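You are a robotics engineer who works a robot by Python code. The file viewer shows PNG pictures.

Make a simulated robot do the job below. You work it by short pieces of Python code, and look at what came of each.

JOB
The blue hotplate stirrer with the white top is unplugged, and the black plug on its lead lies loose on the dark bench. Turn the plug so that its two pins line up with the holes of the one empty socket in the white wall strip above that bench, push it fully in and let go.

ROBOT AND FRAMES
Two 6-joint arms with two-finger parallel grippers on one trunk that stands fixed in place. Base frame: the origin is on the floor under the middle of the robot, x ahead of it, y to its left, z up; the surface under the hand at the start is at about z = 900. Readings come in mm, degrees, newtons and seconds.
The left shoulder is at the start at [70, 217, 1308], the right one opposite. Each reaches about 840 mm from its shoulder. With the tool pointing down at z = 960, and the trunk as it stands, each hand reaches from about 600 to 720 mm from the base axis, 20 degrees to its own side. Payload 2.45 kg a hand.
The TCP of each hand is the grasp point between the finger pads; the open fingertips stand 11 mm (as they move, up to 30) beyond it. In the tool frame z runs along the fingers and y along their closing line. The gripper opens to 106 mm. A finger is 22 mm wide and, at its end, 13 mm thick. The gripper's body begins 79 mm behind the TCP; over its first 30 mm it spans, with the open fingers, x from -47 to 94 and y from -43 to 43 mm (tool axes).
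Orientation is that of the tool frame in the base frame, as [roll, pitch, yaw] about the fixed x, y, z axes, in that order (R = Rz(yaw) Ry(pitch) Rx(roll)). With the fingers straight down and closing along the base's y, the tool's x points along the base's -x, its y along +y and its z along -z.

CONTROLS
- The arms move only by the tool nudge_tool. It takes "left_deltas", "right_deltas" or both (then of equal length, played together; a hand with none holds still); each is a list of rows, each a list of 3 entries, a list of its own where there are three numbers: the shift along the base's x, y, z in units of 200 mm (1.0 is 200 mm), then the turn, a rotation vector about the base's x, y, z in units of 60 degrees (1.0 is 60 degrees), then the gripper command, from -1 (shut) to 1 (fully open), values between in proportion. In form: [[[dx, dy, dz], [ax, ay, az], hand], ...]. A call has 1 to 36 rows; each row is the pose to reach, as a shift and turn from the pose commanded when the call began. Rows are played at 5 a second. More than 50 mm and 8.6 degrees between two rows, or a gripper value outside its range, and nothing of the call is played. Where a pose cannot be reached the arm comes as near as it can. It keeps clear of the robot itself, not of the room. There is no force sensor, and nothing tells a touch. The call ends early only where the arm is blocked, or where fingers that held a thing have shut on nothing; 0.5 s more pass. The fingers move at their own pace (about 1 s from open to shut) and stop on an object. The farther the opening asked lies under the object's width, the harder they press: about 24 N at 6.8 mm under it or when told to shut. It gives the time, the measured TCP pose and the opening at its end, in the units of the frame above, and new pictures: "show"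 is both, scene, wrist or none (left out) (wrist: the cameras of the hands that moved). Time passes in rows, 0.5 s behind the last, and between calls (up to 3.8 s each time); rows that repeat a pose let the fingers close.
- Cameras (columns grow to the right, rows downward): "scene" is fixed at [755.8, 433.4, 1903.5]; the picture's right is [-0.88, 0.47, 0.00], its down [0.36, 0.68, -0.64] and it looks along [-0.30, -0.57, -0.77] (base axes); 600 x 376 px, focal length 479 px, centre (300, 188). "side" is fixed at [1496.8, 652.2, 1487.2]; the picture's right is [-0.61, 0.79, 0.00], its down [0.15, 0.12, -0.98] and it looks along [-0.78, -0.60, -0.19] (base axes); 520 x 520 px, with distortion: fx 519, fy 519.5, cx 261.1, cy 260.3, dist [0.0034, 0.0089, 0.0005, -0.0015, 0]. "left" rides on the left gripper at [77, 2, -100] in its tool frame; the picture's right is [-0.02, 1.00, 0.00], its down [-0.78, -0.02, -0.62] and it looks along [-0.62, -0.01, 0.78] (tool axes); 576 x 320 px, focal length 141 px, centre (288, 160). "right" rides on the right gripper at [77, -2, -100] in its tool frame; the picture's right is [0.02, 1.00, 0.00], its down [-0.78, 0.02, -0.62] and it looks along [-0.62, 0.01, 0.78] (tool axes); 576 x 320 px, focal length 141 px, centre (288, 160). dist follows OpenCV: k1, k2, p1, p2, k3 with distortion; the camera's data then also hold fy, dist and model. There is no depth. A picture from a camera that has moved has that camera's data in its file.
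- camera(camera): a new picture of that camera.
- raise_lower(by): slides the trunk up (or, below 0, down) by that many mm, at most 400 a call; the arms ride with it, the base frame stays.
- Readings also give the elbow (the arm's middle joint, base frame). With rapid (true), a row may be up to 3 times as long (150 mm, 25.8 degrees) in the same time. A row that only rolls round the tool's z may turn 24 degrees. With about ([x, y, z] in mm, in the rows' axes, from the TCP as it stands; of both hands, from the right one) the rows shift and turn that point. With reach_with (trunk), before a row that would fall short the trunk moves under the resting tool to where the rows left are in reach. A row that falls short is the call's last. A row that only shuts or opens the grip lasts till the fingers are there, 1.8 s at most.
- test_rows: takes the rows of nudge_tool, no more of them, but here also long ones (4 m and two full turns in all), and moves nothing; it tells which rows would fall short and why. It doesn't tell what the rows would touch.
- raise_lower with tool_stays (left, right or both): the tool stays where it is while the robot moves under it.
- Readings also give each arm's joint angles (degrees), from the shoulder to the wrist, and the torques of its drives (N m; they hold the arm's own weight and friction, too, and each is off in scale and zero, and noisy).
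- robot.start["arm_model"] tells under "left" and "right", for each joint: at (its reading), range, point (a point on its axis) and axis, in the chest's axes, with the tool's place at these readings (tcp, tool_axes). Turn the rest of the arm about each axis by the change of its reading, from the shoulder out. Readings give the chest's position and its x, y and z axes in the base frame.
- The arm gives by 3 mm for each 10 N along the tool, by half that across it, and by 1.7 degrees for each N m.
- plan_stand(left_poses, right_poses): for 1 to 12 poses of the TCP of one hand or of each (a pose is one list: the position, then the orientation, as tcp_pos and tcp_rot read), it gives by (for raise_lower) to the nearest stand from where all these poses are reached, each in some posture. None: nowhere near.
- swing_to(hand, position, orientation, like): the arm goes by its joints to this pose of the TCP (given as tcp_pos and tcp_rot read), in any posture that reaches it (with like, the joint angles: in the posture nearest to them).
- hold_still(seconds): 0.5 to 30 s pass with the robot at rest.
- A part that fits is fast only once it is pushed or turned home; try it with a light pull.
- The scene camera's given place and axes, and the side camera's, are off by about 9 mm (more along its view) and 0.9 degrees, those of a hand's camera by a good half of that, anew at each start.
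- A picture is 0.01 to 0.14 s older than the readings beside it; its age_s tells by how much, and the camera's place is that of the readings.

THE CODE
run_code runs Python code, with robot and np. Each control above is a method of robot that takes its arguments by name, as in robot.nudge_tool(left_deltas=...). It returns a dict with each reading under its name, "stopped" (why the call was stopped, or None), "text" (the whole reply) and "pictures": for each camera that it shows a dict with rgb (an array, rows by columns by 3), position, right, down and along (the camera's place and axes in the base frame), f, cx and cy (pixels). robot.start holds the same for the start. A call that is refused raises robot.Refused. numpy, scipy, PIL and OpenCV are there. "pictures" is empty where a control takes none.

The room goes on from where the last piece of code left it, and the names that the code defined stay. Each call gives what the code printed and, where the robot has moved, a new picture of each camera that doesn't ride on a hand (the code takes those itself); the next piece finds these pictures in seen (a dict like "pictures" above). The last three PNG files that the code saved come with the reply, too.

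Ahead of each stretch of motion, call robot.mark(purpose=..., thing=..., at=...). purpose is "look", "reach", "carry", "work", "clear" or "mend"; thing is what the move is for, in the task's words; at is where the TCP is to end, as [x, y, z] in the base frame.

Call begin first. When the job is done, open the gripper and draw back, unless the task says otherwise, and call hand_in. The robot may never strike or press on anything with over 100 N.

Request:
begin()

```text
The code runs in /workdir/runs/start0.
t: 0.0
left_tcp_pos: [401.5, 337.0, 1300.5]
left_tcp_rot: [180.0, 0.0, -180.0]
left_width: 106.0
left_joint angles: [4.4, 146.5, 0.0, 109.1, 145.9, -78.4, 10.6]
left_joint torques: [8.32, 7.03, 0.11, -5.68, -0.05, -0.11, -0.08]
left_elbow: [78.8, 382.3, 1559.2]
right_tcp_pos: [397.8, -455.8, 1302.2]
right_tcp_rot: [-180.0, 0.0, -179.9]
right_width: 105.8
right_joint angles: [8.7, 123.8, 0.0, 97.1, 124.5, -94.7, 5.9]
right_joint torques: [7.9, 11.19, -0.48, -4.58, -0.09, -0.01, 0.12]
right_elbow: [73.4, -464.3, 1479.6]
trunk travel left (down, up): [-781.0, 159.0]
chest position: [2.5, -0.8, 1307.0]
chest axes: [[1.0, 0.0004, -0.0019], [-0.0004, 1.0, 0.0005], [0.0019, -0.0005, 1.0]]
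at 0 s; pictures: scene, side
```

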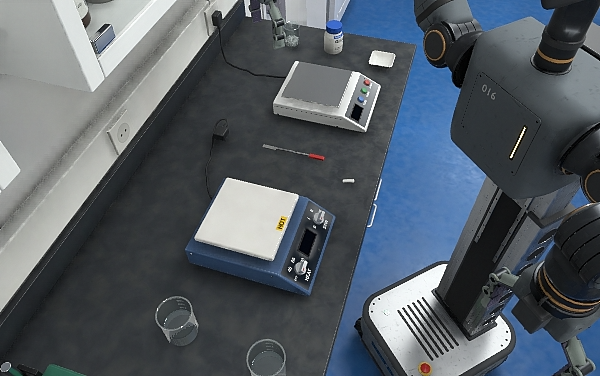

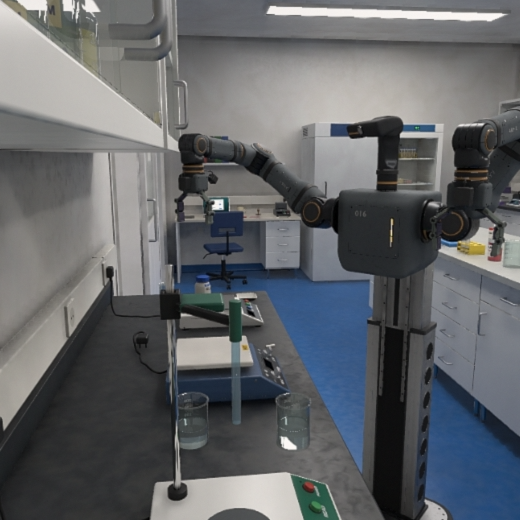

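```python
from PIL import Image
import cv2, json
print(robot.start.keys())
S = robot.start
for k,v in S['pictures'].items():
    print(k, {a:(b if a!='rgb' else b.shape) for a,b in v.items()})
print(S['arm_model'])
def crop(p,box,sc,name):
    im=Image.fromarray(np.asarray(p['rgb'] if isinstance(p,dict) else p).astype(np.uint8)).crop(box)
    im=im.resize((int(im.width*sc),int(im.height*sc)),Image.BICUBIC); im.save(name); return im
crop(S['pictures']['scene'],(90,80,270,210),6,'a.png')
crop(S['pictures']['side'],(40,250,200,400),6,'b.png')
r=robot.camera(camera='right'); l=robot.camera(camera='left')
print(r.keys(), r['text'])
im=np.vstack([r['pictures']['right']['rgb'],l['pictures']['left']['rgb']])
crop(im,(0,0,576,640),2,'c.png')
```

```text
dict_keys(['stopped', 'text', 't', 'left_tcp_pos', 'left_tcp_rot', 'left_width', 'left_joint angles', 'left_joint torques', 'left_elbow', 'right_tcp_pos', 'right_tcp_rot', 'right_width', 'right_joint angles', 'right_joint torques', 'right_elbow', 'trunk travel left (down, up)', 'chest position', 'chest axes', 'pictures', 'arm_model'])
scene {'position': array([ 755.8,  433.4, 1903.5]), 'right': array([-0.8837,  0.4681,  0.    ]), 'down': array([ 0.3581,  0.676 , -0.644 ]), 'along': array([-0.3014, -0.5691, -0.765 ]), 'f': 479.1, 'cx': 300.0, 'cy': 188.0, 'age_s': 0.053, 'rgb': (376, 600, 3)}
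right {'position': array([ 320.6, -457.6, 1401.9]), 'right': array([-0.0217,  0.9998,  0.001 ]), 'down': array([0.7831, 0.0164, 0.6217]), 'along': array([ 0.6216,  0.0143, -0.7833]), 'f': 141.1, 'cx': 288.0, 'cy': 160.0, 'age_s': 0.021, 'rgb': (320, 576, 3)}
left {'position': array([ 324.9,  339.9, 1399.3]), 'right': array([ 2.190e-02,  9.998e-01, -1.000e-04]), 'down': array([ 0.7835, -0.0171,  0.6213]), 'along': array([ 0.6211, -0.0137, -0.7836]), 'f': 141.1, 'cx': 288.0, 'cy': 160.0, 'age_s': 0.037, 'rgb': (320, 576, 3)}
side {'position': array([1496.8,  652.2, 1487.2]), 'right': array([-0.6108,  0.7918,  0.    ]), 'down': array([ 0.1525,  0.1176, -0.9813]), 'along': array([-0.777 , -0.5994, -0.1926]), 'f': 519.0, 'cx': 261.1, 'cy': 260.3, 'fy': 519.5, 'dist': array([ 0.0034,  0.0089,  0.0005, -0.0015,  0.    ]), 'model': 'radial', 'age_s': 0.043, 'rgb': (520, 520, 3)}
{'left': {'at': [4.45, 146.5, 0.0, 109.12, 145.89, -78.38, 10.59], 'range': [[-66.0, 170.0], [-23.0, 147.0], [0.0, 0.0], [2.0, 144.0], [-164.0, 164.0], [-115.0, 55.0], [-172.0, 172.0]], 'point': [[67.5, 148.3, 0.5], [67.5, 217.3, 0.5], [61.6, 266.6, 74.7], [77.2, 381.7, 250.1], [184.5, 378.5, 253.8], [395.7, 338.8, 210.6], [395.9, 338.7, 155.6]], 'axis': [[0.0, -1.0, 0.0005], [0.9968, 0.0, 0.0795], [0.0, 0.0, 0.0], [0.0439, 0.8336, -0.5506], [-0.9636, 0.1808, 0.197], [-0.1843, -0.9829, 0.0009], [-0.0043, 0.0017, 1.0]], 'slides': [False, False, False, False, False, False, False], 'tcp': [396.6, 338.4, -6.4], 'tool_axes': [[-1.0, 0.0004, -0.0043], [0.0004, 1.0, -0.0017], [0.0043, -0.0017, -1.0]]}, 'right': {'at': [8.72, 123.85, 0.0, 97.09, 124.53, -94.68, 5.88], 'range': [[-66.0, 170.0], [-23.0, 147.0], [0.0, 0.0], [2.0, 144.0], [-164.0, 164.0], [-115.0, 55.0], [-172.0, 172.0]], 'point': [[67.5, -147.0, 0.6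], [67.5, -216.1, 0.7], [59.8, -290.2, 49.8], [71.2, -463.1, 169.1], [174.6, -476.9, 194.6], [391.9, -454.5, 213.1], [392.0, -454.5, 158.1]], 'axis': [[0.0, -1.0, 0.0005], [-0.9881, -0.0001, -0.1536], [0.0, 0.0, 0.0], [-0.1275, 0.5574, 0.8204], [0.9911, 0.1025, 0.0845], [0.1028, -0.9947, 0.0008], [0.003, -0.0005, -1.0]], 'slides': [False, False, False, False, False, False, False], 'tcp': [392.5, -454.6, -3.9], 'tool_axes': [[-1.0, -0.0004, -0.003], [-0.0004, 1.0, -0.0005], [0.003, -0.0005, -1.0]]}}
dict_keys(['stopped', 'text', 'taken', 'pictures']) taken
at 0 s; pictures: a.png, b.png, c.png
```

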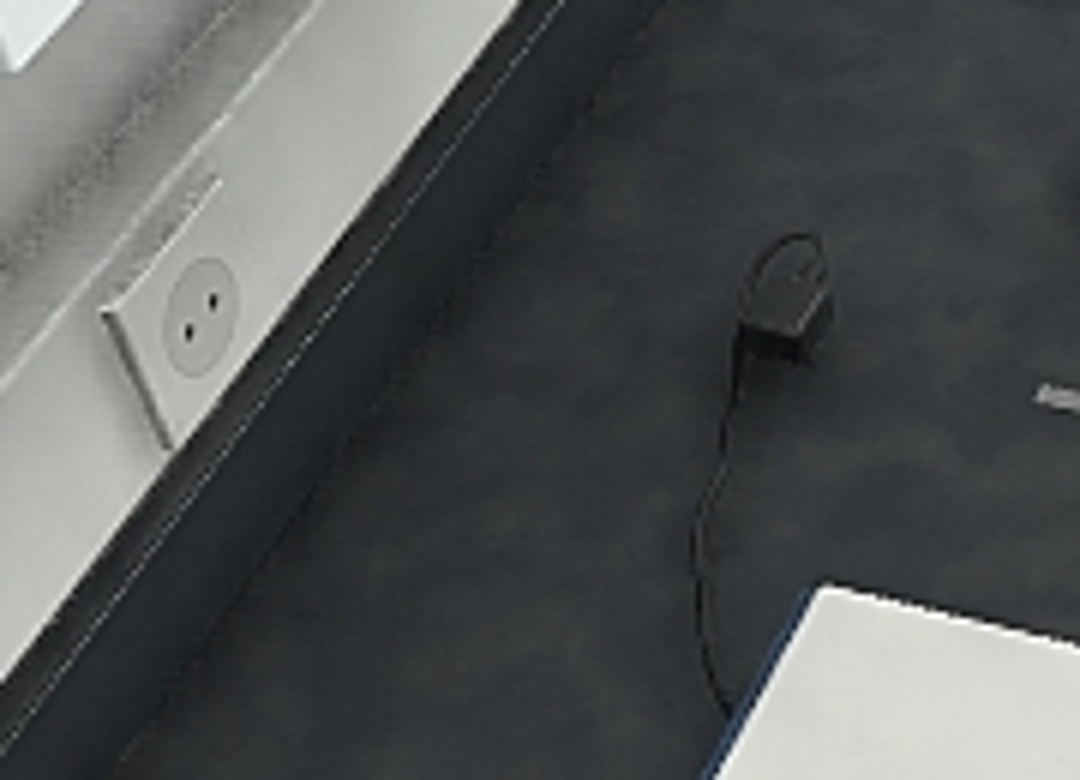

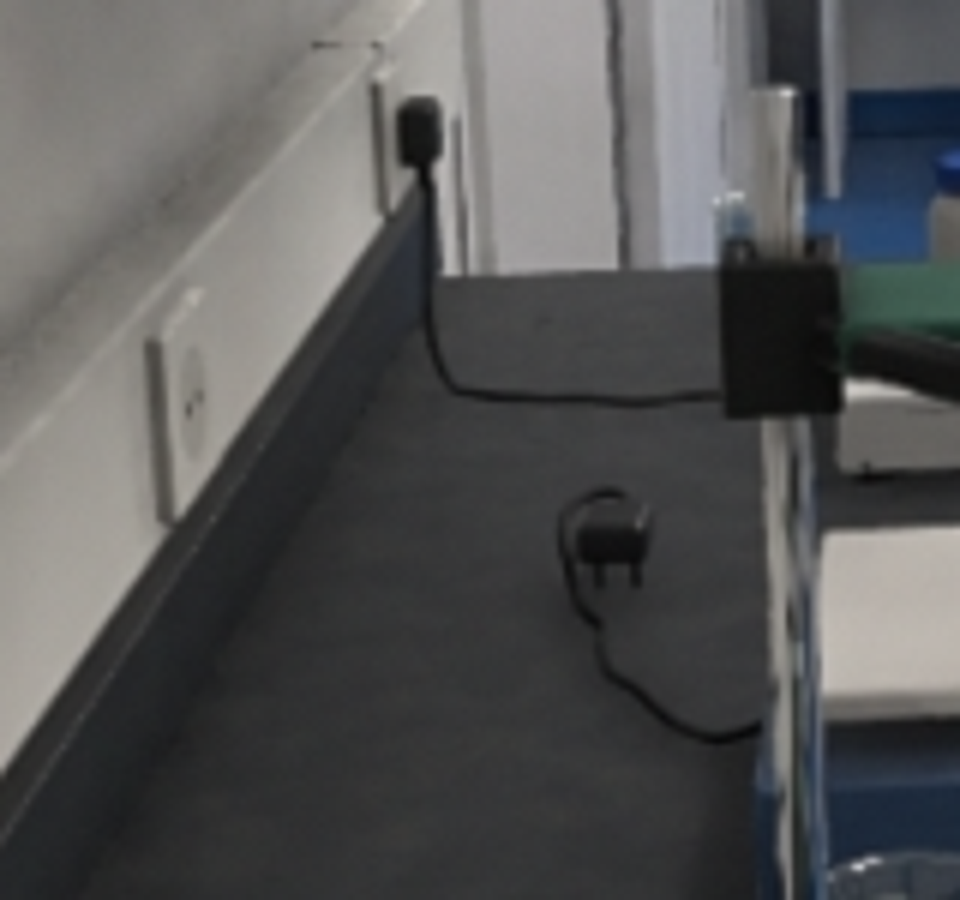

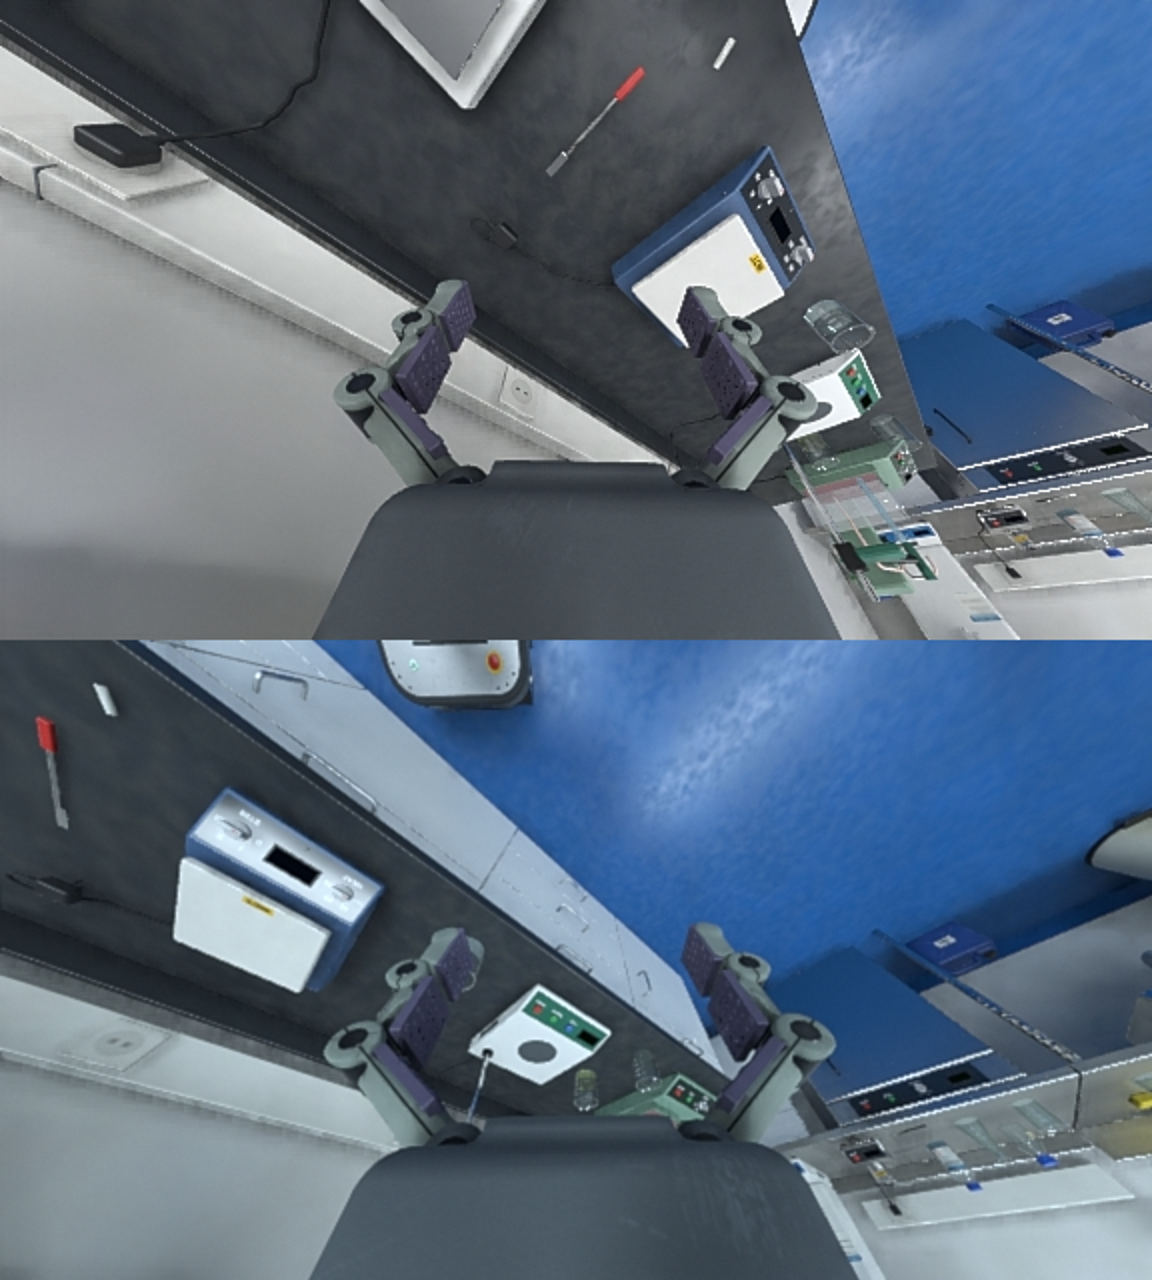

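```python
P0={k:v for k,v in S['pictures'].items()}
P0['right']=r['pictures']['right'];P0['left']=l['pictures']['left']
np.set_printoptions(precision=2,suppress=True)
def ray(p,u,v):
    if 'dist' in p:
        K=np.array([[p['f'],0,p['cx']],[0,p['fy'],p['cy']],[0,0,1]])
        x,y=cv2.undistortPoints(np.array([[[u,v]]],float),K,np.array(p['dist']))[0,0]
    else:
        x=(u-p['cx'])/p['f'];y=(v-p['cy'])/p['f']
    d=np.array(p['along'])+x*np.array(p['right'])+y*np.array(p['down'])
    return np.array(p['position'],float),d/np.linalg.norm(d)
def onz(p,u,v,z):
    o,d=ray(p,u,v);return o+d*(z-o[2])/d[2]
def tri(*obs):
    A=np.zeros((3,3));b=np.zeros(3);rs=[ray(*o) for o in obs]
    for o,d in rs:
        M=np.eye(3)-np.outer(d,d);A+=M;b+=M@o
    X=np.linalg.solve(A,b)
    return X,np.array([np.linalg.norm(np.cross(X-o,d)) for o,d in rs])
def proj(p,X):
    d=np.asarray(X,float)-p['position'];z=d@p['along']
    return np.stack([p['cx']+p['f']*(d@p['right'])/z,p['cy']+p.get('fy',p['f'])*(d@p['down'])/z],-1)
sc,sd,ri,le=[P0[k] for k in('scene','side','right','left')]
print('socket',tri((sc,90+201/6,80+317/6),(sd,40+193/6,250+403/6),(ri,521/2,391/2),(le,119/2,(1044-640)/2)))
print('plug',tri((sc,90+785/6,80+315/6),(sd,40+614/6,250+530/6),(ri,503/2,236/2),(le,62/2,(889-640)/2)))
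print('plug2',tri((sc,217,19),(sd,40+420/6,250+130/6),(ri,118/2,145/2)))
print('red',tri((sc,316.5,157),(ri,630/2,84/2),(le,46/2,(735-640)/2)))
print('stirbar',tri((sc,348.5,181),(ri,724/2,54/2),(le,105/2,(699-640)/2)))
def enh(p,box,scl,name,g=0.6,gain=1.0):
    a=np.asarray(p['rgb']).astype(float)/255
    a=np.clip(a*gain,0,1)**g*255
    return crop(a,box,scl,name)
enh(sc,(200,108,245,153),20,'a.png',0.8,2.5)
enh(sd,(120,320,165,365),20,'b.png',0.8,2.5)
i1=enh(ri,(228,98,278,138),16,'c.png',0.8,2.5);i2=enh(le,(0,105,50,145),16,'c.png',0.8,2.5)
Image.fromarray(np.hstack([np.asarray(i1),np.asarray(i2)])).save('c.png')
```

```text
socket (array([ 751.74, -546.59, 1076.1 ]), array([16.4 ,  5.58,  3.82, 14.71]))
plug (array([ 503.13, -572.15,  941.03]), array([20.95,  5.55,  5.79, 14.99]))
plug2 (array([ 358.84, -908.89, 1084.12]), array([19.14, 10.5 , 11.4 ]))
red (array([ 296.65, -378.36,  917.91]), array([22.71, 12.73, 12.92]))
stirbar (array([ 263.53, -262.21,  914.44]), array([24.04, 14.03, 11.85]))
at 0 s; pictures: a.png, b.png, c.png
```

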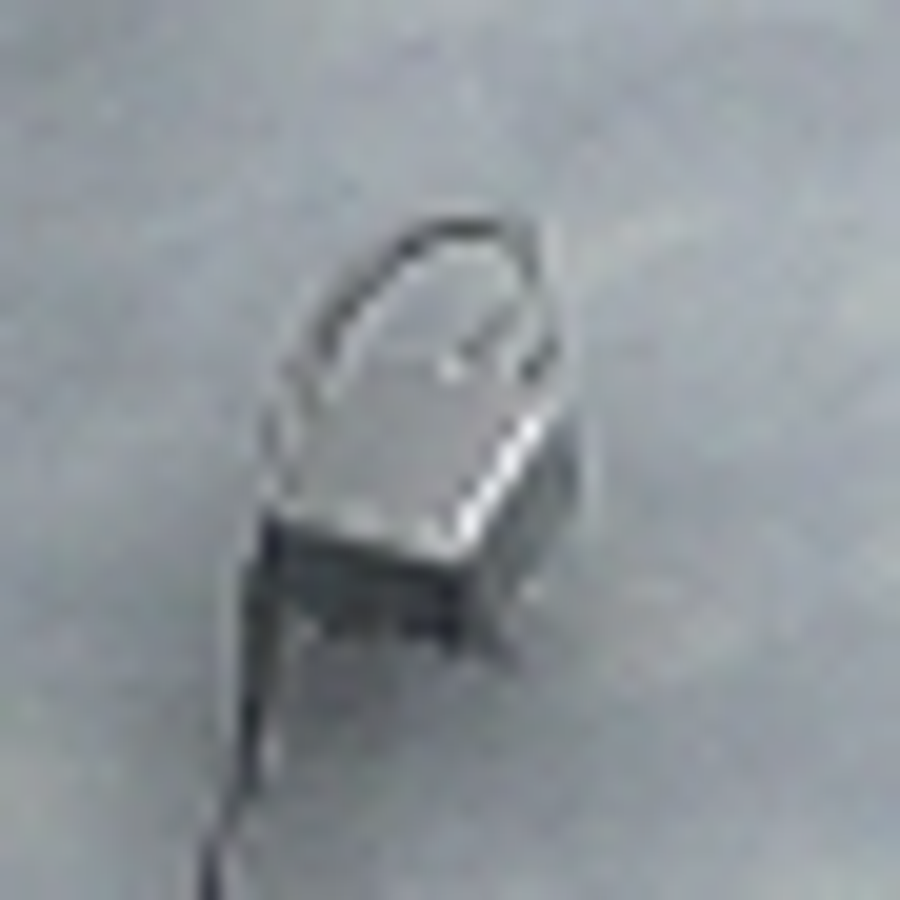

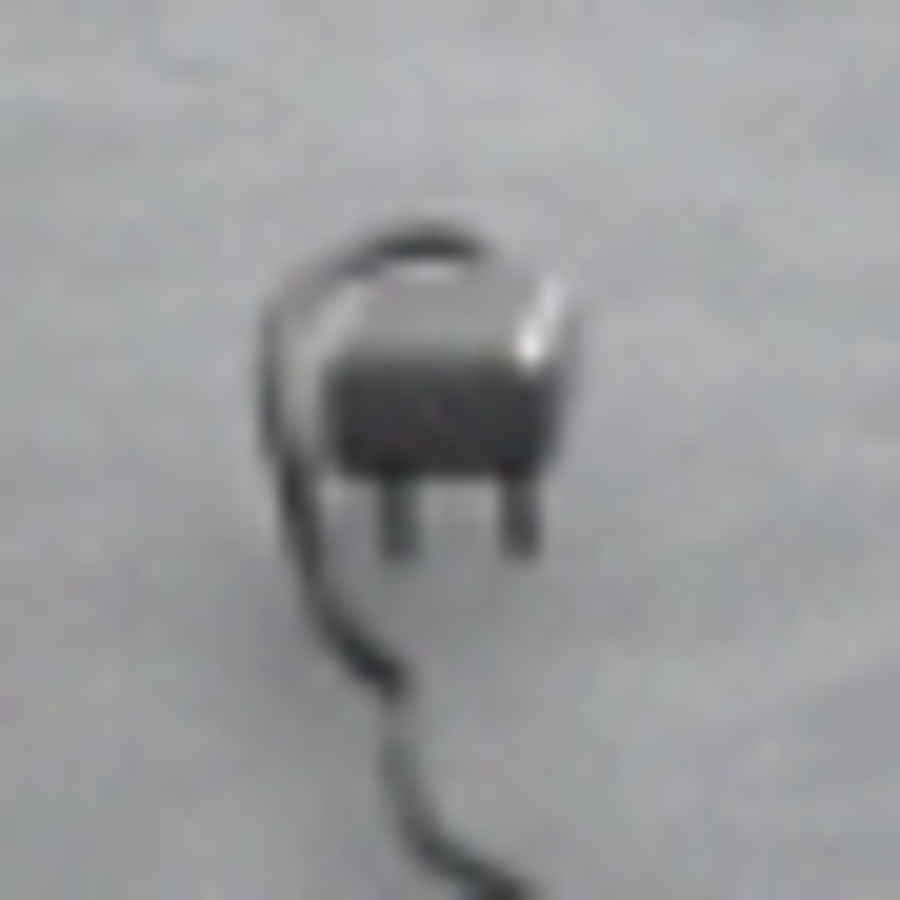

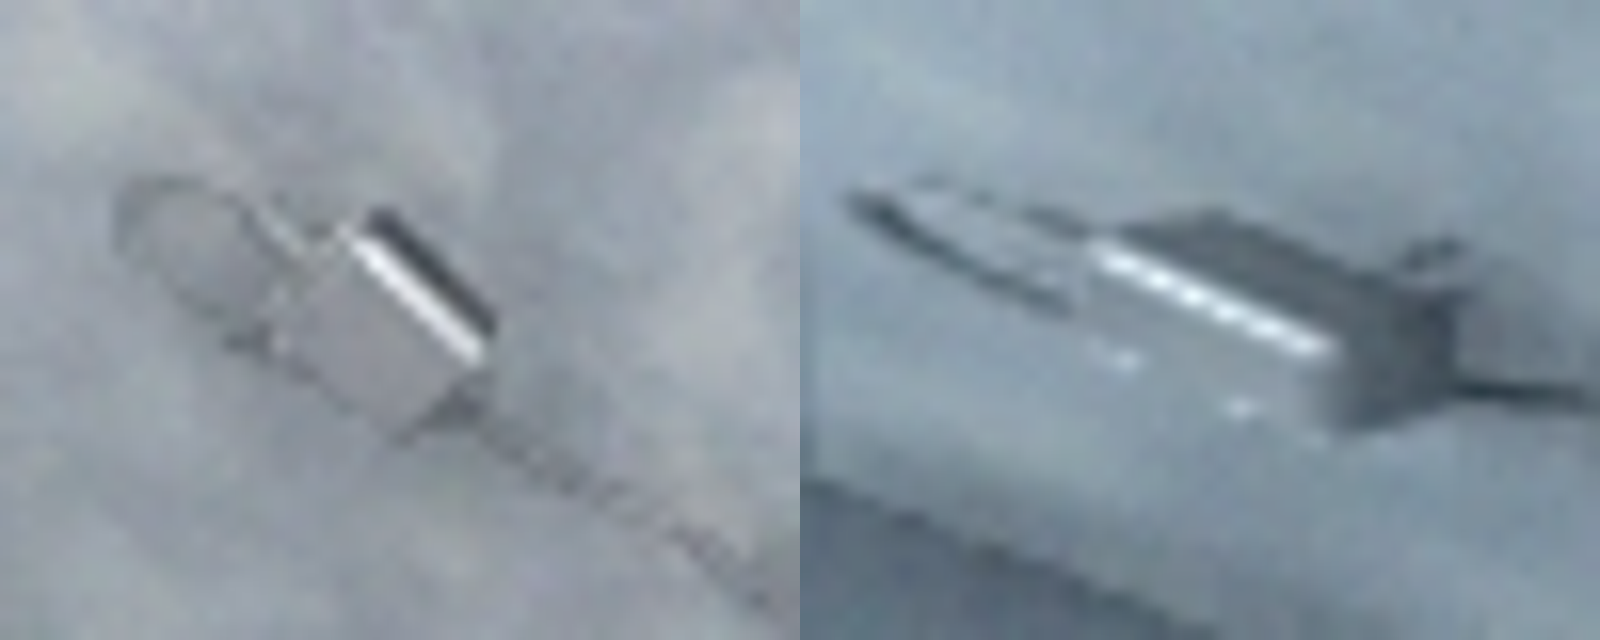

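```python
crop(sc,(0,0,600,376),2.6,'a.png')
crop(sd,(0,0,320,520),3,'b.png')
crop(ri,(0,0,450,250),3.5,'c.png')
```

```text
at 0 s; pictures: a.png, b.png, c.png
```

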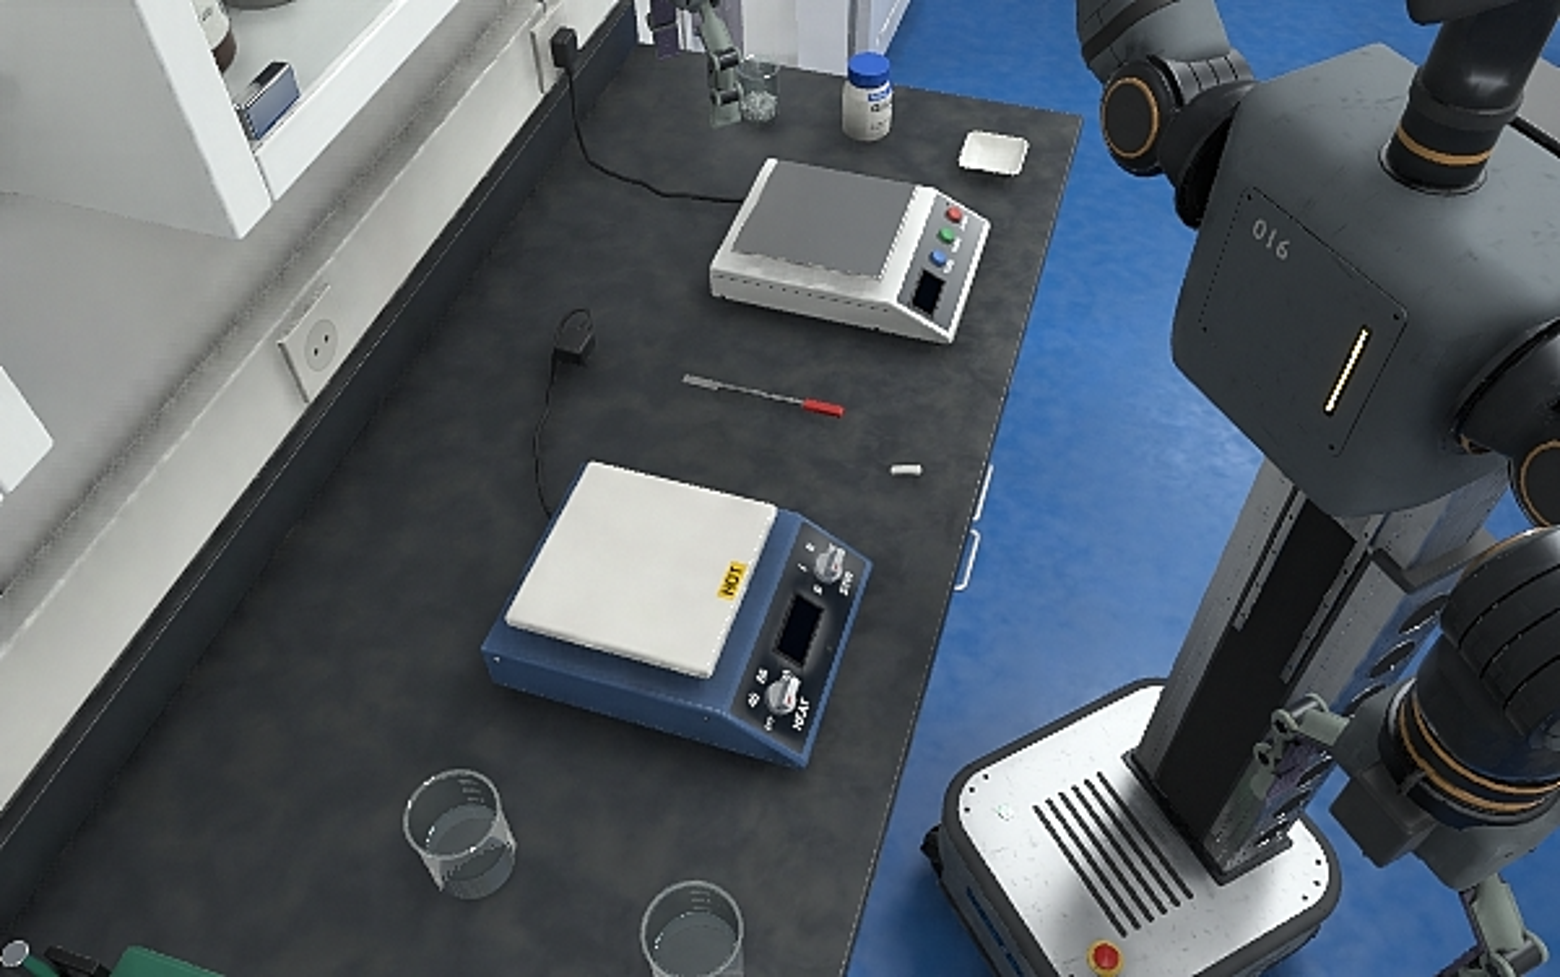

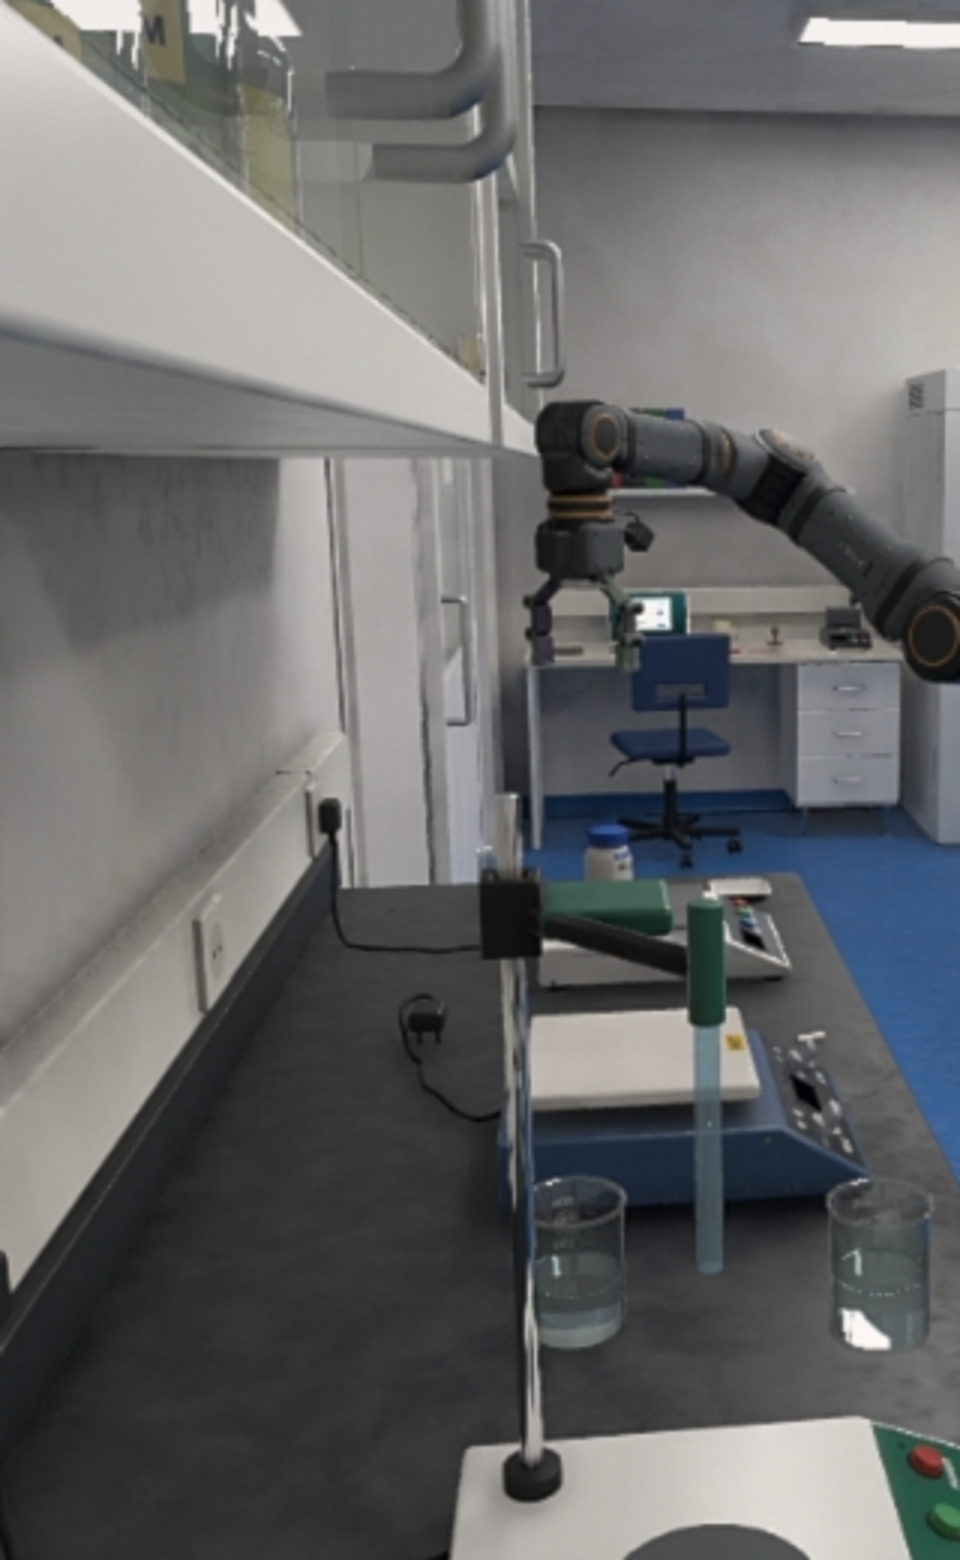

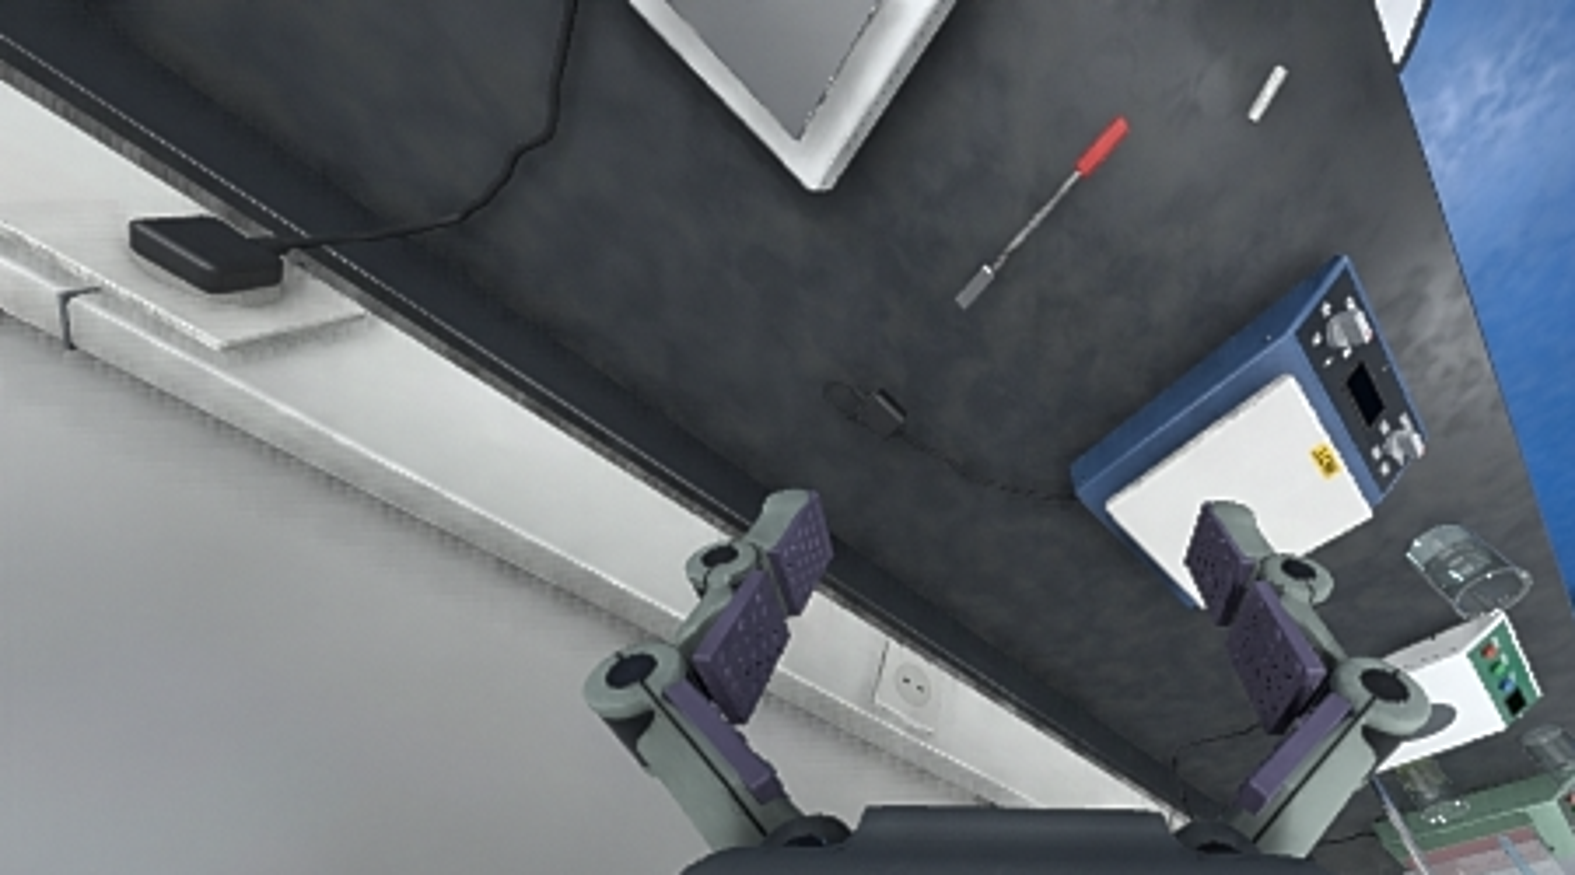

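```python
from scipy.optimize import least_squares
from scipy.spatial.transform import Rotation as Rot
a=lambda u,v:('scene',u/2.6,v/2.6); b=lambda u,v:('side',u/3,v/3); c=lambda u,v:('right',u/3.5,v/3.5); d=lambda u,v:('left',u/2,(v-640)/2)
L={'socket':[('scene',90+201/6,80+317/6),('side',40+193/6,250+403/6),c(913,683),d(119,1044)],
'A':[a(592,463),c(1107,505),d(175,936)],
'B':[a(776,506),c(1290,378),b(738,1010),d(183,859)],
'C':[a(712,670),c(1372,514),b(760,1092),d(330,932)],
'hot':[a(732,580),c(1325,461),b(735,1043),d(258,906)],
'bar':[a(906,470),c(1268,94),b(812,1036),d(105,699)],
'red':[a(824,408),c(1102,147),d(46,735)],
'tip':[a(684,378),c(961,305),d(63,827)],
'plug2':[a(565,47),b(330,816),c(205,253)],
'disp':[a(799,630),c(1364,393),b(806,1092),d(292,864)],
'plugtop':[('scene',200+420/20,108+450/20),('side',120+450/20,320+315/20),('right',228+380/16,98+335/16),('left',(1205-800)/16,105+335/16)],
}
def adj(p,x):
    q=dict(p);R=Rot.from_rotvec(np.radians(x[3:])).as_matrix()
    q['position']=p['position']+x[:3]
    for k in('right','down','along'):q[k]=R@p[k]
    return q
cams=['scene','side','right','left'];sig={'scene':(7,.6),'side':(7,.6),'right':(3,.35),'left':(3,.35)}
names=list(L)
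X0=np.array([tri(*[(P0[k],u,v) for k,u,v in L[n_]])[0] for n_ in names])
def res(x):
    C={k:adj(P0[k],x[6*i:6*i+6]) for i,k in enumerate(cams)};X=x[24:].reshape(-1,3);o=[]
    for i,k in enumerate(cams): o+=list(x[6*i:6*i+3]/sig[k][0])+list(x[6*i+3:6*i+6]/sig[k][1])
    for n_,Xi in zip(names,X):
        for k,u,v in L[n_]: o+=list((proj(C[k],Xi)-[u,v])/0.6)
    return np.array(o)
s=least_squares(res,np.r_[np.zeros(24),X0.ravel()],loss='soft_l1')
print(s.x[:24].reshape(4,6),s.cost)
C0={k:adj(P0[k],s.x[6*i:6*i+6]) for i,k in enumerate(cams)}
LM=dict(zip(names,s.x[24:].reshape(-1,3)))
for k in LM:print(k,LM[k])
zb=LM['tip'][2]-2
for k,p1,p2 in[('scene',a(1082,118),a(842,975)),('right',c(1375,0),c(1573,530)),('left',d(116,640),d(700,1060)),('side',b(798,875),b(958,1175))]:
    A=onz(C0[k],*p1[1:],zb);B=onz(C0[k],*p2[1:],zb);print(k,A,B,np.degrees(np.arctan2(*(B-A)[[1,0]])))
print('cab corner',tri((C0['scene'],240/2.6,238/2.6),(C0['side'],497/3,455/3)))
print('pin tips',[onz(C0['side'],120+u/20,320+560/20,zb) for u in(398,520)])
```

```text
[[10.36 -4.38 -4.29  0.31 -1.05  0.47]
 [ 1.94  1.28 -1.2   0.07 -0.58  0.19]
 [-1.91  0.71  1.6  -0.15 -0.12  0.28]
 [ 0.2  -0.24 -0.53  0.34  0.19 -0.05]] 13.145744999117982
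socket [ 768.17 -550.2  1064.93]
A [ 577.7  -353.37  988.08]
B [ 447.78 -220.68  990.46]
C [577.29 -88.34 987.3 ]
hot [ 521.12 -162.4   994.14]
bar [ 271.78 -265.31  899.78]
red [ 305.13 -384.26  898.94]
tip [ 420.79 -499.1   896.83]
plug2 [ 371.04 -929.53 1063.77]
disp [ 475.96 -119.24  943.19]
plugtop [ 515.79 -578.82  933.43]
scene [-269.35 -696.13  894.83] [584.54 155.56 894.83] 44.925760816434504
right [ 222.07 -206.57  894.83] [656.13 259.56 894.83] 47.04049636554033
left [ 220.96 -204.07  894.83] [1135.44  716.94  894.83] 45.203942429661076
side [-247.29 -679.46  894.83] [445.06  18.23 894.83] 45.219659080536246
cab corner (array([ 783.3 , -143.92, 1491.98]), array([1.92, 1.92]))
pin tips [array([ 522.89, -586.34,  894.83]), array([ 511.45, -571.11,  894.83])]
at 0 s; pictures: none, as the robot has not moved
```

```python
AM=S['arm_model']['right']
def fk(q,chest=np.array(S['chest position']),axes=np.array(S['chest axes']),pts=False):
    R=np.eye(3);p=np.zeros(3);P=[]
    for i in range(7):
        pt=np.array(AM['point'][i]);P.append(R@pt+p)
        if i==2: continue
        ax=np.array(AM['axis'][i]);Ri=Rot.from_rotvec(ax/np.linalg.norm(ax)*np.radians(q[i]-AM['at'][i])).as_matrix()
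        p=p+R@(pt-Ri@pt);R=R@Ri
    T=R@np.array(AM['tcp'])+p;RT=R@np.array(AM['tool_axes']).T
    A=axes.T
    if pts: return np.array([chest+A@x for x in P])
    return chest+A@T,A@RT
rng_=np.array(AM['range']);idx=[0,1,3,4,5,6]
def ik(pos,R,q0,dz=0):
    ch=np.array(S['chest position'])+[0,0,dz]
    def f(x):
        q=np.zeros(7);q[idx]=x;p,RR=fk(q,ch)
        return np.r_[p-pos,200*Rot.from_matrix(RR@R.T).as_rotvec()]
    x0=np.clip(np.array(q0,float)[idx],rng_[idx,0]+.01,rng_[idx,1]-.01)
    s=least_squares(f,x0,bounds=(rng_[idx,0],rng_[idx,1]),max_nfev=60);q=np.zeros(7);q[idx]=s.x
    return q,np.linalg.norm(s.fun)
def allik(pos,R,dz=0,N=25):
    out=[];g=np.random.default_rng(0)
    for i in range(N):
        q,e=ik(pos,R,g.uniform(rng_[:,0],rng_[:,1]),dz)
        if e<.5 and not any(np.abs(q-o).max()<2 for o in out):out.append(q)
    return out
th=np.radians(45.2);t=np.array([np.cos(th),np.sin(th),0]);n=np.array([np.sin(th),-np.cos(th),0]);Z=np.array([0,0,1.])
def frame(x,z):
    z=z/np.linalg.norm(z);x=x-z*(x@z);x/=np.linalg.norm(x);return np.c_[x,np.cross(z,x),z]
print(fk(S['right_joint angles']))
pg=np.array([516,-579,940.])
for dz in(0,-150):
  print('dz',dz)
  for sx in(1,-1):
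    print(' grasp',sx)
    for q in allik(pg,frame(sx*t,-Z),dz):print('   ',q,fk(q,pts=True)[3]+[0,0,dz])
  for pit in(0,15,30):
    z=n*np.cos(np.radians(pit))-Z*np.sin(np.radians(pit))
    print(' insert',pit)
    for q in allik(LM['socket']-30*z,frame(Z,z),dz):print('   ',q,fk(q,pts=True)[3]+[0,0,dz])
```

```text
(array([ 395.12, -455.27, 1301.78]), array([[-1., -0.,  0.],
       [-0.,  1.,  0.],
       [-0.,  0., -1.]]))
dz 0
 grasp 1
    [ 40.58  41.86   0.    45.98  30.54 -94.28 107.11] [ 236.69 -415.33 1158.36]
 grasp -1
    [ 40.56  41.87   0.    46.01  30.56 -94.29 -72.88] [ 236.62 -415.36 1158.32]
 insert 0
    [41.62 16.8   0.   43.44 96.89 32.86 96.67] [ 281.33 -302.76 1114.15]
    [ 41.65  16.78   0.    43.38 -83.17 -32.87 -83.28] [ 281.44 -302.66 1114.23]
 insert 15
    [  42.68   18.65    0.     52.59  -43.06  -39.66 -120.68] [ 282.9  -311.93 1120.26]
    [ 42.66  18.67   0.    52.61 136.97  39.66  59.31] [ 282.8  -312.04 1120.2 ]
 insert 30
    [  50.62   20.16    0.     49.29  -22.6   -51.35 -138.92] [ 304.69 -319.3  1153.08]
    [ 50.59  20.18   0.    49.32 157.42  51.35  41.08] [ 304.59 -319.39 1152.98]
dz -150
 grasp 1
    [-50.88 133.64   0.    56.39 150.04 -66.12 108.84] [ 248.13 -432.1  1264.11]
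    [  50.79   46.33    0.     56.36   29.98 -113.78  108.85] [ 247.96 -432.01 1050.46]
 grasp -1
    [  50.77   46.34    0.     56.38   30.   -113.79  -71.14] [ 247.9  -432.04 1050.43]
    [-50.87 133.63   0.    56.41 150.02 -66.11 -71.15] [ 248.08 -432.13 1264.14]
 insert 0
    [ 44.25  20.31   0.    65.2  131.33  40.67  57.33] [ 285.95 -320.04  978.22]
    [  44.27   20.29    0.     65.18  -48.69  -40.67 -122.66] [ 286.04 -319.93  978.26]
 insert 15
    [  51.18   21.04    0.     65.01  -28.38  -54.25 -141.11] [ 304.94 -323.57 1006.37]
    [ 51.15  21.06   0.    65.03 151.65  54.24  38.89] [ 304.84 -323.67 1006.3 ]
 insert 30
    [  62.79   21.18    0.     55.2   -18.44  -66.19 -150.39] [ 330.29 -324.25 1056.85]
at 0 s; pictures: none, as the robot has not moved
```

```python
def tn(p):p=np.asarray(p);return np.stack([p@t,p@n,p[...,2]],-1)
def rpy(R):return Rot.from_matrix(R).as_euler('xyz',degrees=True)
def Rof(e):return Rot.from_euler('xyz',e,degrees=True).as_matrix()
al=np.radians(15);zg=-Z*np.cos(al)-t*np.sin(al);Rg=frame(t,zg)
ppre=LM['plugtop']-110*zg
q0=np.array(S['right_joint angles'])
q1,e=ik(ppre,Rg,[40,42,0,46,30,-94,107]);print(ppre,rpy(Rg),q1,e)
for s_ in np.linspace(0,1,21):
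    q=q0+(q1-q0)*s_;p,R=fk(q);P=fk(q,pts=True)
    print(round(s_,2),'tcp',tn(p),'wrist',tn(P[5]),'elb',tn(P[3]),'z',R[:,2])
print({k:tn(v) for k,v in LM.items()})
```

```text
[ 535.85 -558.62 1039.68] [180.   15.   45.2] [  54.44   34.17    0.     47.34    4.92 -110.75  106.82] 7.646646179802915e-13
0.0 tcp [ -44.63  601.17 1301.78] wrist [ -44.7   601.2  1518.78] elb [-276.96  379.74 1475.52] z [ 0.  0. -1.]
0.05 tcp [ -60.68  625.88 1302.99] wrist [ -66.11  613.71 1519.59] elb [-287.66  386.24 1456.09] z [ 0.06 -0.02 -1.  ]
0.1 tcp [ -77.13  649.34 1301.82] wrist [ -86.79  626.21 1517.37] elb [-296.    392.88 1435.86] z [ 0.11 -0.04 -0.99]
0.15 tcp [ -93.56  671.4  1298.03] wrist [-106.26  638.7  1512.18] elb [-301.89  399.63 1415.07] z [ 0.15 -0.06 -0.99]
0.2 tcp [-109.49  691.94 1291.5 ] wrist [-124.06  651.19 1504.15] elb [-305.27  406.49 1393.96] z [ 0.18 -0.08 -0.98]
0.25 tcp [-124.42  710.86 1282.19] wrist [-139.74  663.68 1493.44] elb [-306.11  413.42 1372.79] z [ 0.2  -0.1  -0.97]
0.3 tcp [-137.8   728.05 1270.15] wrist [-152.9   676.12 1480.31] elb [-304.4   420.39 1351.8 ] z [ 0.22 -0.12 -0.97]
0.35 tcp [-149.16  743.45 1255.58] wrist [-163.15  688.47 1465.03] elb [-300.16  427.34 1331.25] z [ 0.23 -0.13 -0.97]
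0.4 tcp [-158.01  757.   1238.74] wrist [-170.14  700.65 1447.95] elb [-293.46  434.2  1311.36] z [ 0.22 -0.14 -0.96]
0.45 tcp [-163.96  768.64 1220.03] wrist [-173.61  712.56 1429.44] elb [-284.35  440.89 1292.37] z [ 0.21 -0.15 -0.96]
0.5 tcp [-166.71  778.36 1199.91] wrist [-173.32  724.08 1409.91] elb [-272.95  447.33 1274.48] z [ 0.2  -0.15 -0.97]
0.55 tcp [-166.02  786.13 1178.9 ] wrist [-169.11  735.05 1389.78] elb [-259.37  453.42 1257.89] z [ 0.18 -0.16 -0.97]
0.6 tcp [-161.79  791.94 1157.56] wrist [-160.88  745.29 1369.49] elb [-243.78  459.05 1242.78] z [ 0.15 -0.15 -0.98]
0.65 tcp [-154.02  795.82 1136.49] wrist [-148.62  754.61 1349.47] elb [-226.33  464.13 1229.3 ] z [ 0.12 -0.15 -0.98]
0.7 tcp [-142.8   797.79 1116.26] wrist [-132.38  762.79 1330.16] elb [-207.22  468.53 1217.59] z [ 0.08 -0.15 -0.99]
0.75 tcp [-128.34  797.92 1097.42] wrist [-112.27  769.58 1311.96] elb [-186.64  472.15 1207.75] z [ 0.04 -0.14 -0.99]
0.8 tcp [-110.91  796.27 1080.49] wrist [ -88.48  774.74 1295.25] elb [-164.83  474.86 1199.85] z [-0.   -0.14 -0.99]
0.85 tcp [ -90.85  792.92 1065.91] wrist [ -61.28  778.01 1280.37] elb [-141.99  476.56 1193.95] z [-0.05 -0.15 -0.99]
0.9 tcp [ -68.54  788.   1054.06] wrist [ -30.97  779.14 1267.6 ] elb [-118.38  477.13 1190.07] z [-0.09 -0.15 -0.98]
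0.95 tcp [ -44.39  781.6  1045.24] wrist [   2.05  777.86 1257.18] elb [ -94.23  476.48 1188.2 ] z [-0.14 -0.16 -0.98]
1.0 tcp [ -18.8   773.85 1039.68] wrist [  37.36  773.94 1249.29] elb [ -69.8   474.51 1188.3 ] z [-0.18 -0.18 -0.97]
{'socket': array([ 150.88,  932.76, 1064.93]), 'A': array([156.33, 658.91, 988.08]), 'B': array([158.93, 473.23, 990.46]), 'C': array([344.09, 471.87, 987.3 ]), 'hot': array([251.97, 484.21, 994.14]), 'bar': array([  3.25, 379.79, 899.78]), 'red': array([-57.66, 487.27, 898.94]), 'tip': array([-57.64, 650.26, 896.83]), 'plug2': array([-398.12,  918.26, 1063.77]), 'disp': array([250.76, 421.75, 943.19]), 'plugtop': array([-47.27, 773.85, 933.43])}
at 0 s; pictures: none, as the robot has not moved
```

```python
p_now=np.array(S['right_tcp_pos']);R_now=Rof(S['right_tcp_rot'])
pm=p_now+np.array([0,0,-125])-40*t+5*n
Rm=Rot.from_euler('z',-50,degrees=True).as_matrix()@R_now
qm,e=ik(pm,Rm,q0);print(qm,e)
for s_ in np.linspace(0,1,11):
    q=qm+(q1-qm)*s_;p,R=fk(q);P=fk(q,pts=True)
    print(round(s_,2),'tcp',tn(p),'wrist',tn(P[5]),'elb',tn(P[3]),'z',R[:,2])
cmd={'p':p_now.copy(),'R':R_now.copy()}
def mkrows(poses,p0=None,R0=None):
    p0=cmd['p'] if p0 is None else p0;R0=cmd['R'] if R0 is None else R0
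    return [[((p-p0)/200).tolist(),(np.degrees(Rot.from_matrix(R@R0.T).as_rotvec())/60).tolist(),float(g)] for p,R,g in poses]
def line(p0,R0,p1,R1,N,g0,g1=None,ease=True):
    g1=g0 if g1 is None else g1;rv=Rot.from_matrix(R1@R0.T).as_rotvec();out=[]
    for i in range(1,N+1):
        s=i/N
        if ease:s=0.5*s+0.5*(3*s*s-2*s**3)
        out.append((p0+(p1-p0)*s,Rot.from_rotvec(rv*s).as_matrix()@R0,g0+(g1-g0)*i/N))
    return out
rows=mkrows(line(p_now,R_now,pm,Rm,8,1))
print(robot.test_rows(right_deltas=rows)['text'])
```

```text
[  14.89   89.99    0.    100.61   93.31 -109.87   61.04] 25.67096936745581
0.0 tcp [ -69.73  619.53 1181.8 ] wrist [ -54.4   632.25 1397.89] elb [-295.41  432.5  1314.98] z [-0.09 -0.01 -1.  ]
0.1 tcp [ -78.15  658.11 1177.31] wrist [ -72.16  655.01 1394.21] elb [-288.23  437.71 1289.55] z [-0.01 -0.03 -1.  ]
0.2 tcp [ -87.14  691.75 1168.92] wrist [ -86.36  676.57 1385.39] elb [-276.6   443.43 1265.74] z [ 0.05 -0.05 -1.  ]
0.3 tcp [ -94.81  720.05 1156.34] wrist [ -95.61  696.84 1372.1 ] elb [-260.77  449.43 1244.15] z [ 0.08 -0.07 -0.99]
0.4 tcp [ -99.4   742.82 1139.98] wrist [ -98.69  715.65 1355.27] elb [-241.1   455.47 1225.31] z [ 0.09 -0.09 -0.99]
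0.5 tcp [ -99.48  760.05 1120.85] wrist [ -94.73  732.71 1336.07] elb [-218.    461.25 1209.66] z [ 0.07 -0.1  -0.99]
0.6 tcp [ -94.12  771.91 1100.42] wrist [ -83.15  747.61 1315.78] elb [-191.97  466.46 1197.57] z [ 0.04 -0.11 -0.99]
0.7 tcp [ -82.96  778.71 1080.42] wrist [ -63.78  759.83 1295.75] elb [-163.54  470.74 1189.3 ] z [-0.   -0.12 -0.99]
0.8 tcp [ -66.2  780.9 1062.6] wrist [ -36.8   768.75 1277.26] elb [-133.3   473.73 1184.99] z [-0.06 -0.14 -0.99]
0.9 tcp [ -44.5   779.06 1048.58] wrist [  -2.78  773.68 1261.46] elb [-101.84  475.1  1184.68] z [-0.12 -0.15 -0.98]
1.0 tcp [ -18.8   773.85 1039.68] wrist [  37.36  773.94 1249.29] elb [ -69.8   474.51 1188.3 ] z [-0.18 -0.18 -0.97]
right hand would fall short: row 4, 5, 6, 7, 8 (row 4: joint 5 at its end (1 is at the shoulder); short by 3.0 mm and 1.0 degrees; the last pose is in reach with the trunk moved by -100.0 mm; with reach_with the robot looks for a place from which the rows are in reach)
at 0 s; pictures: scene, side
```

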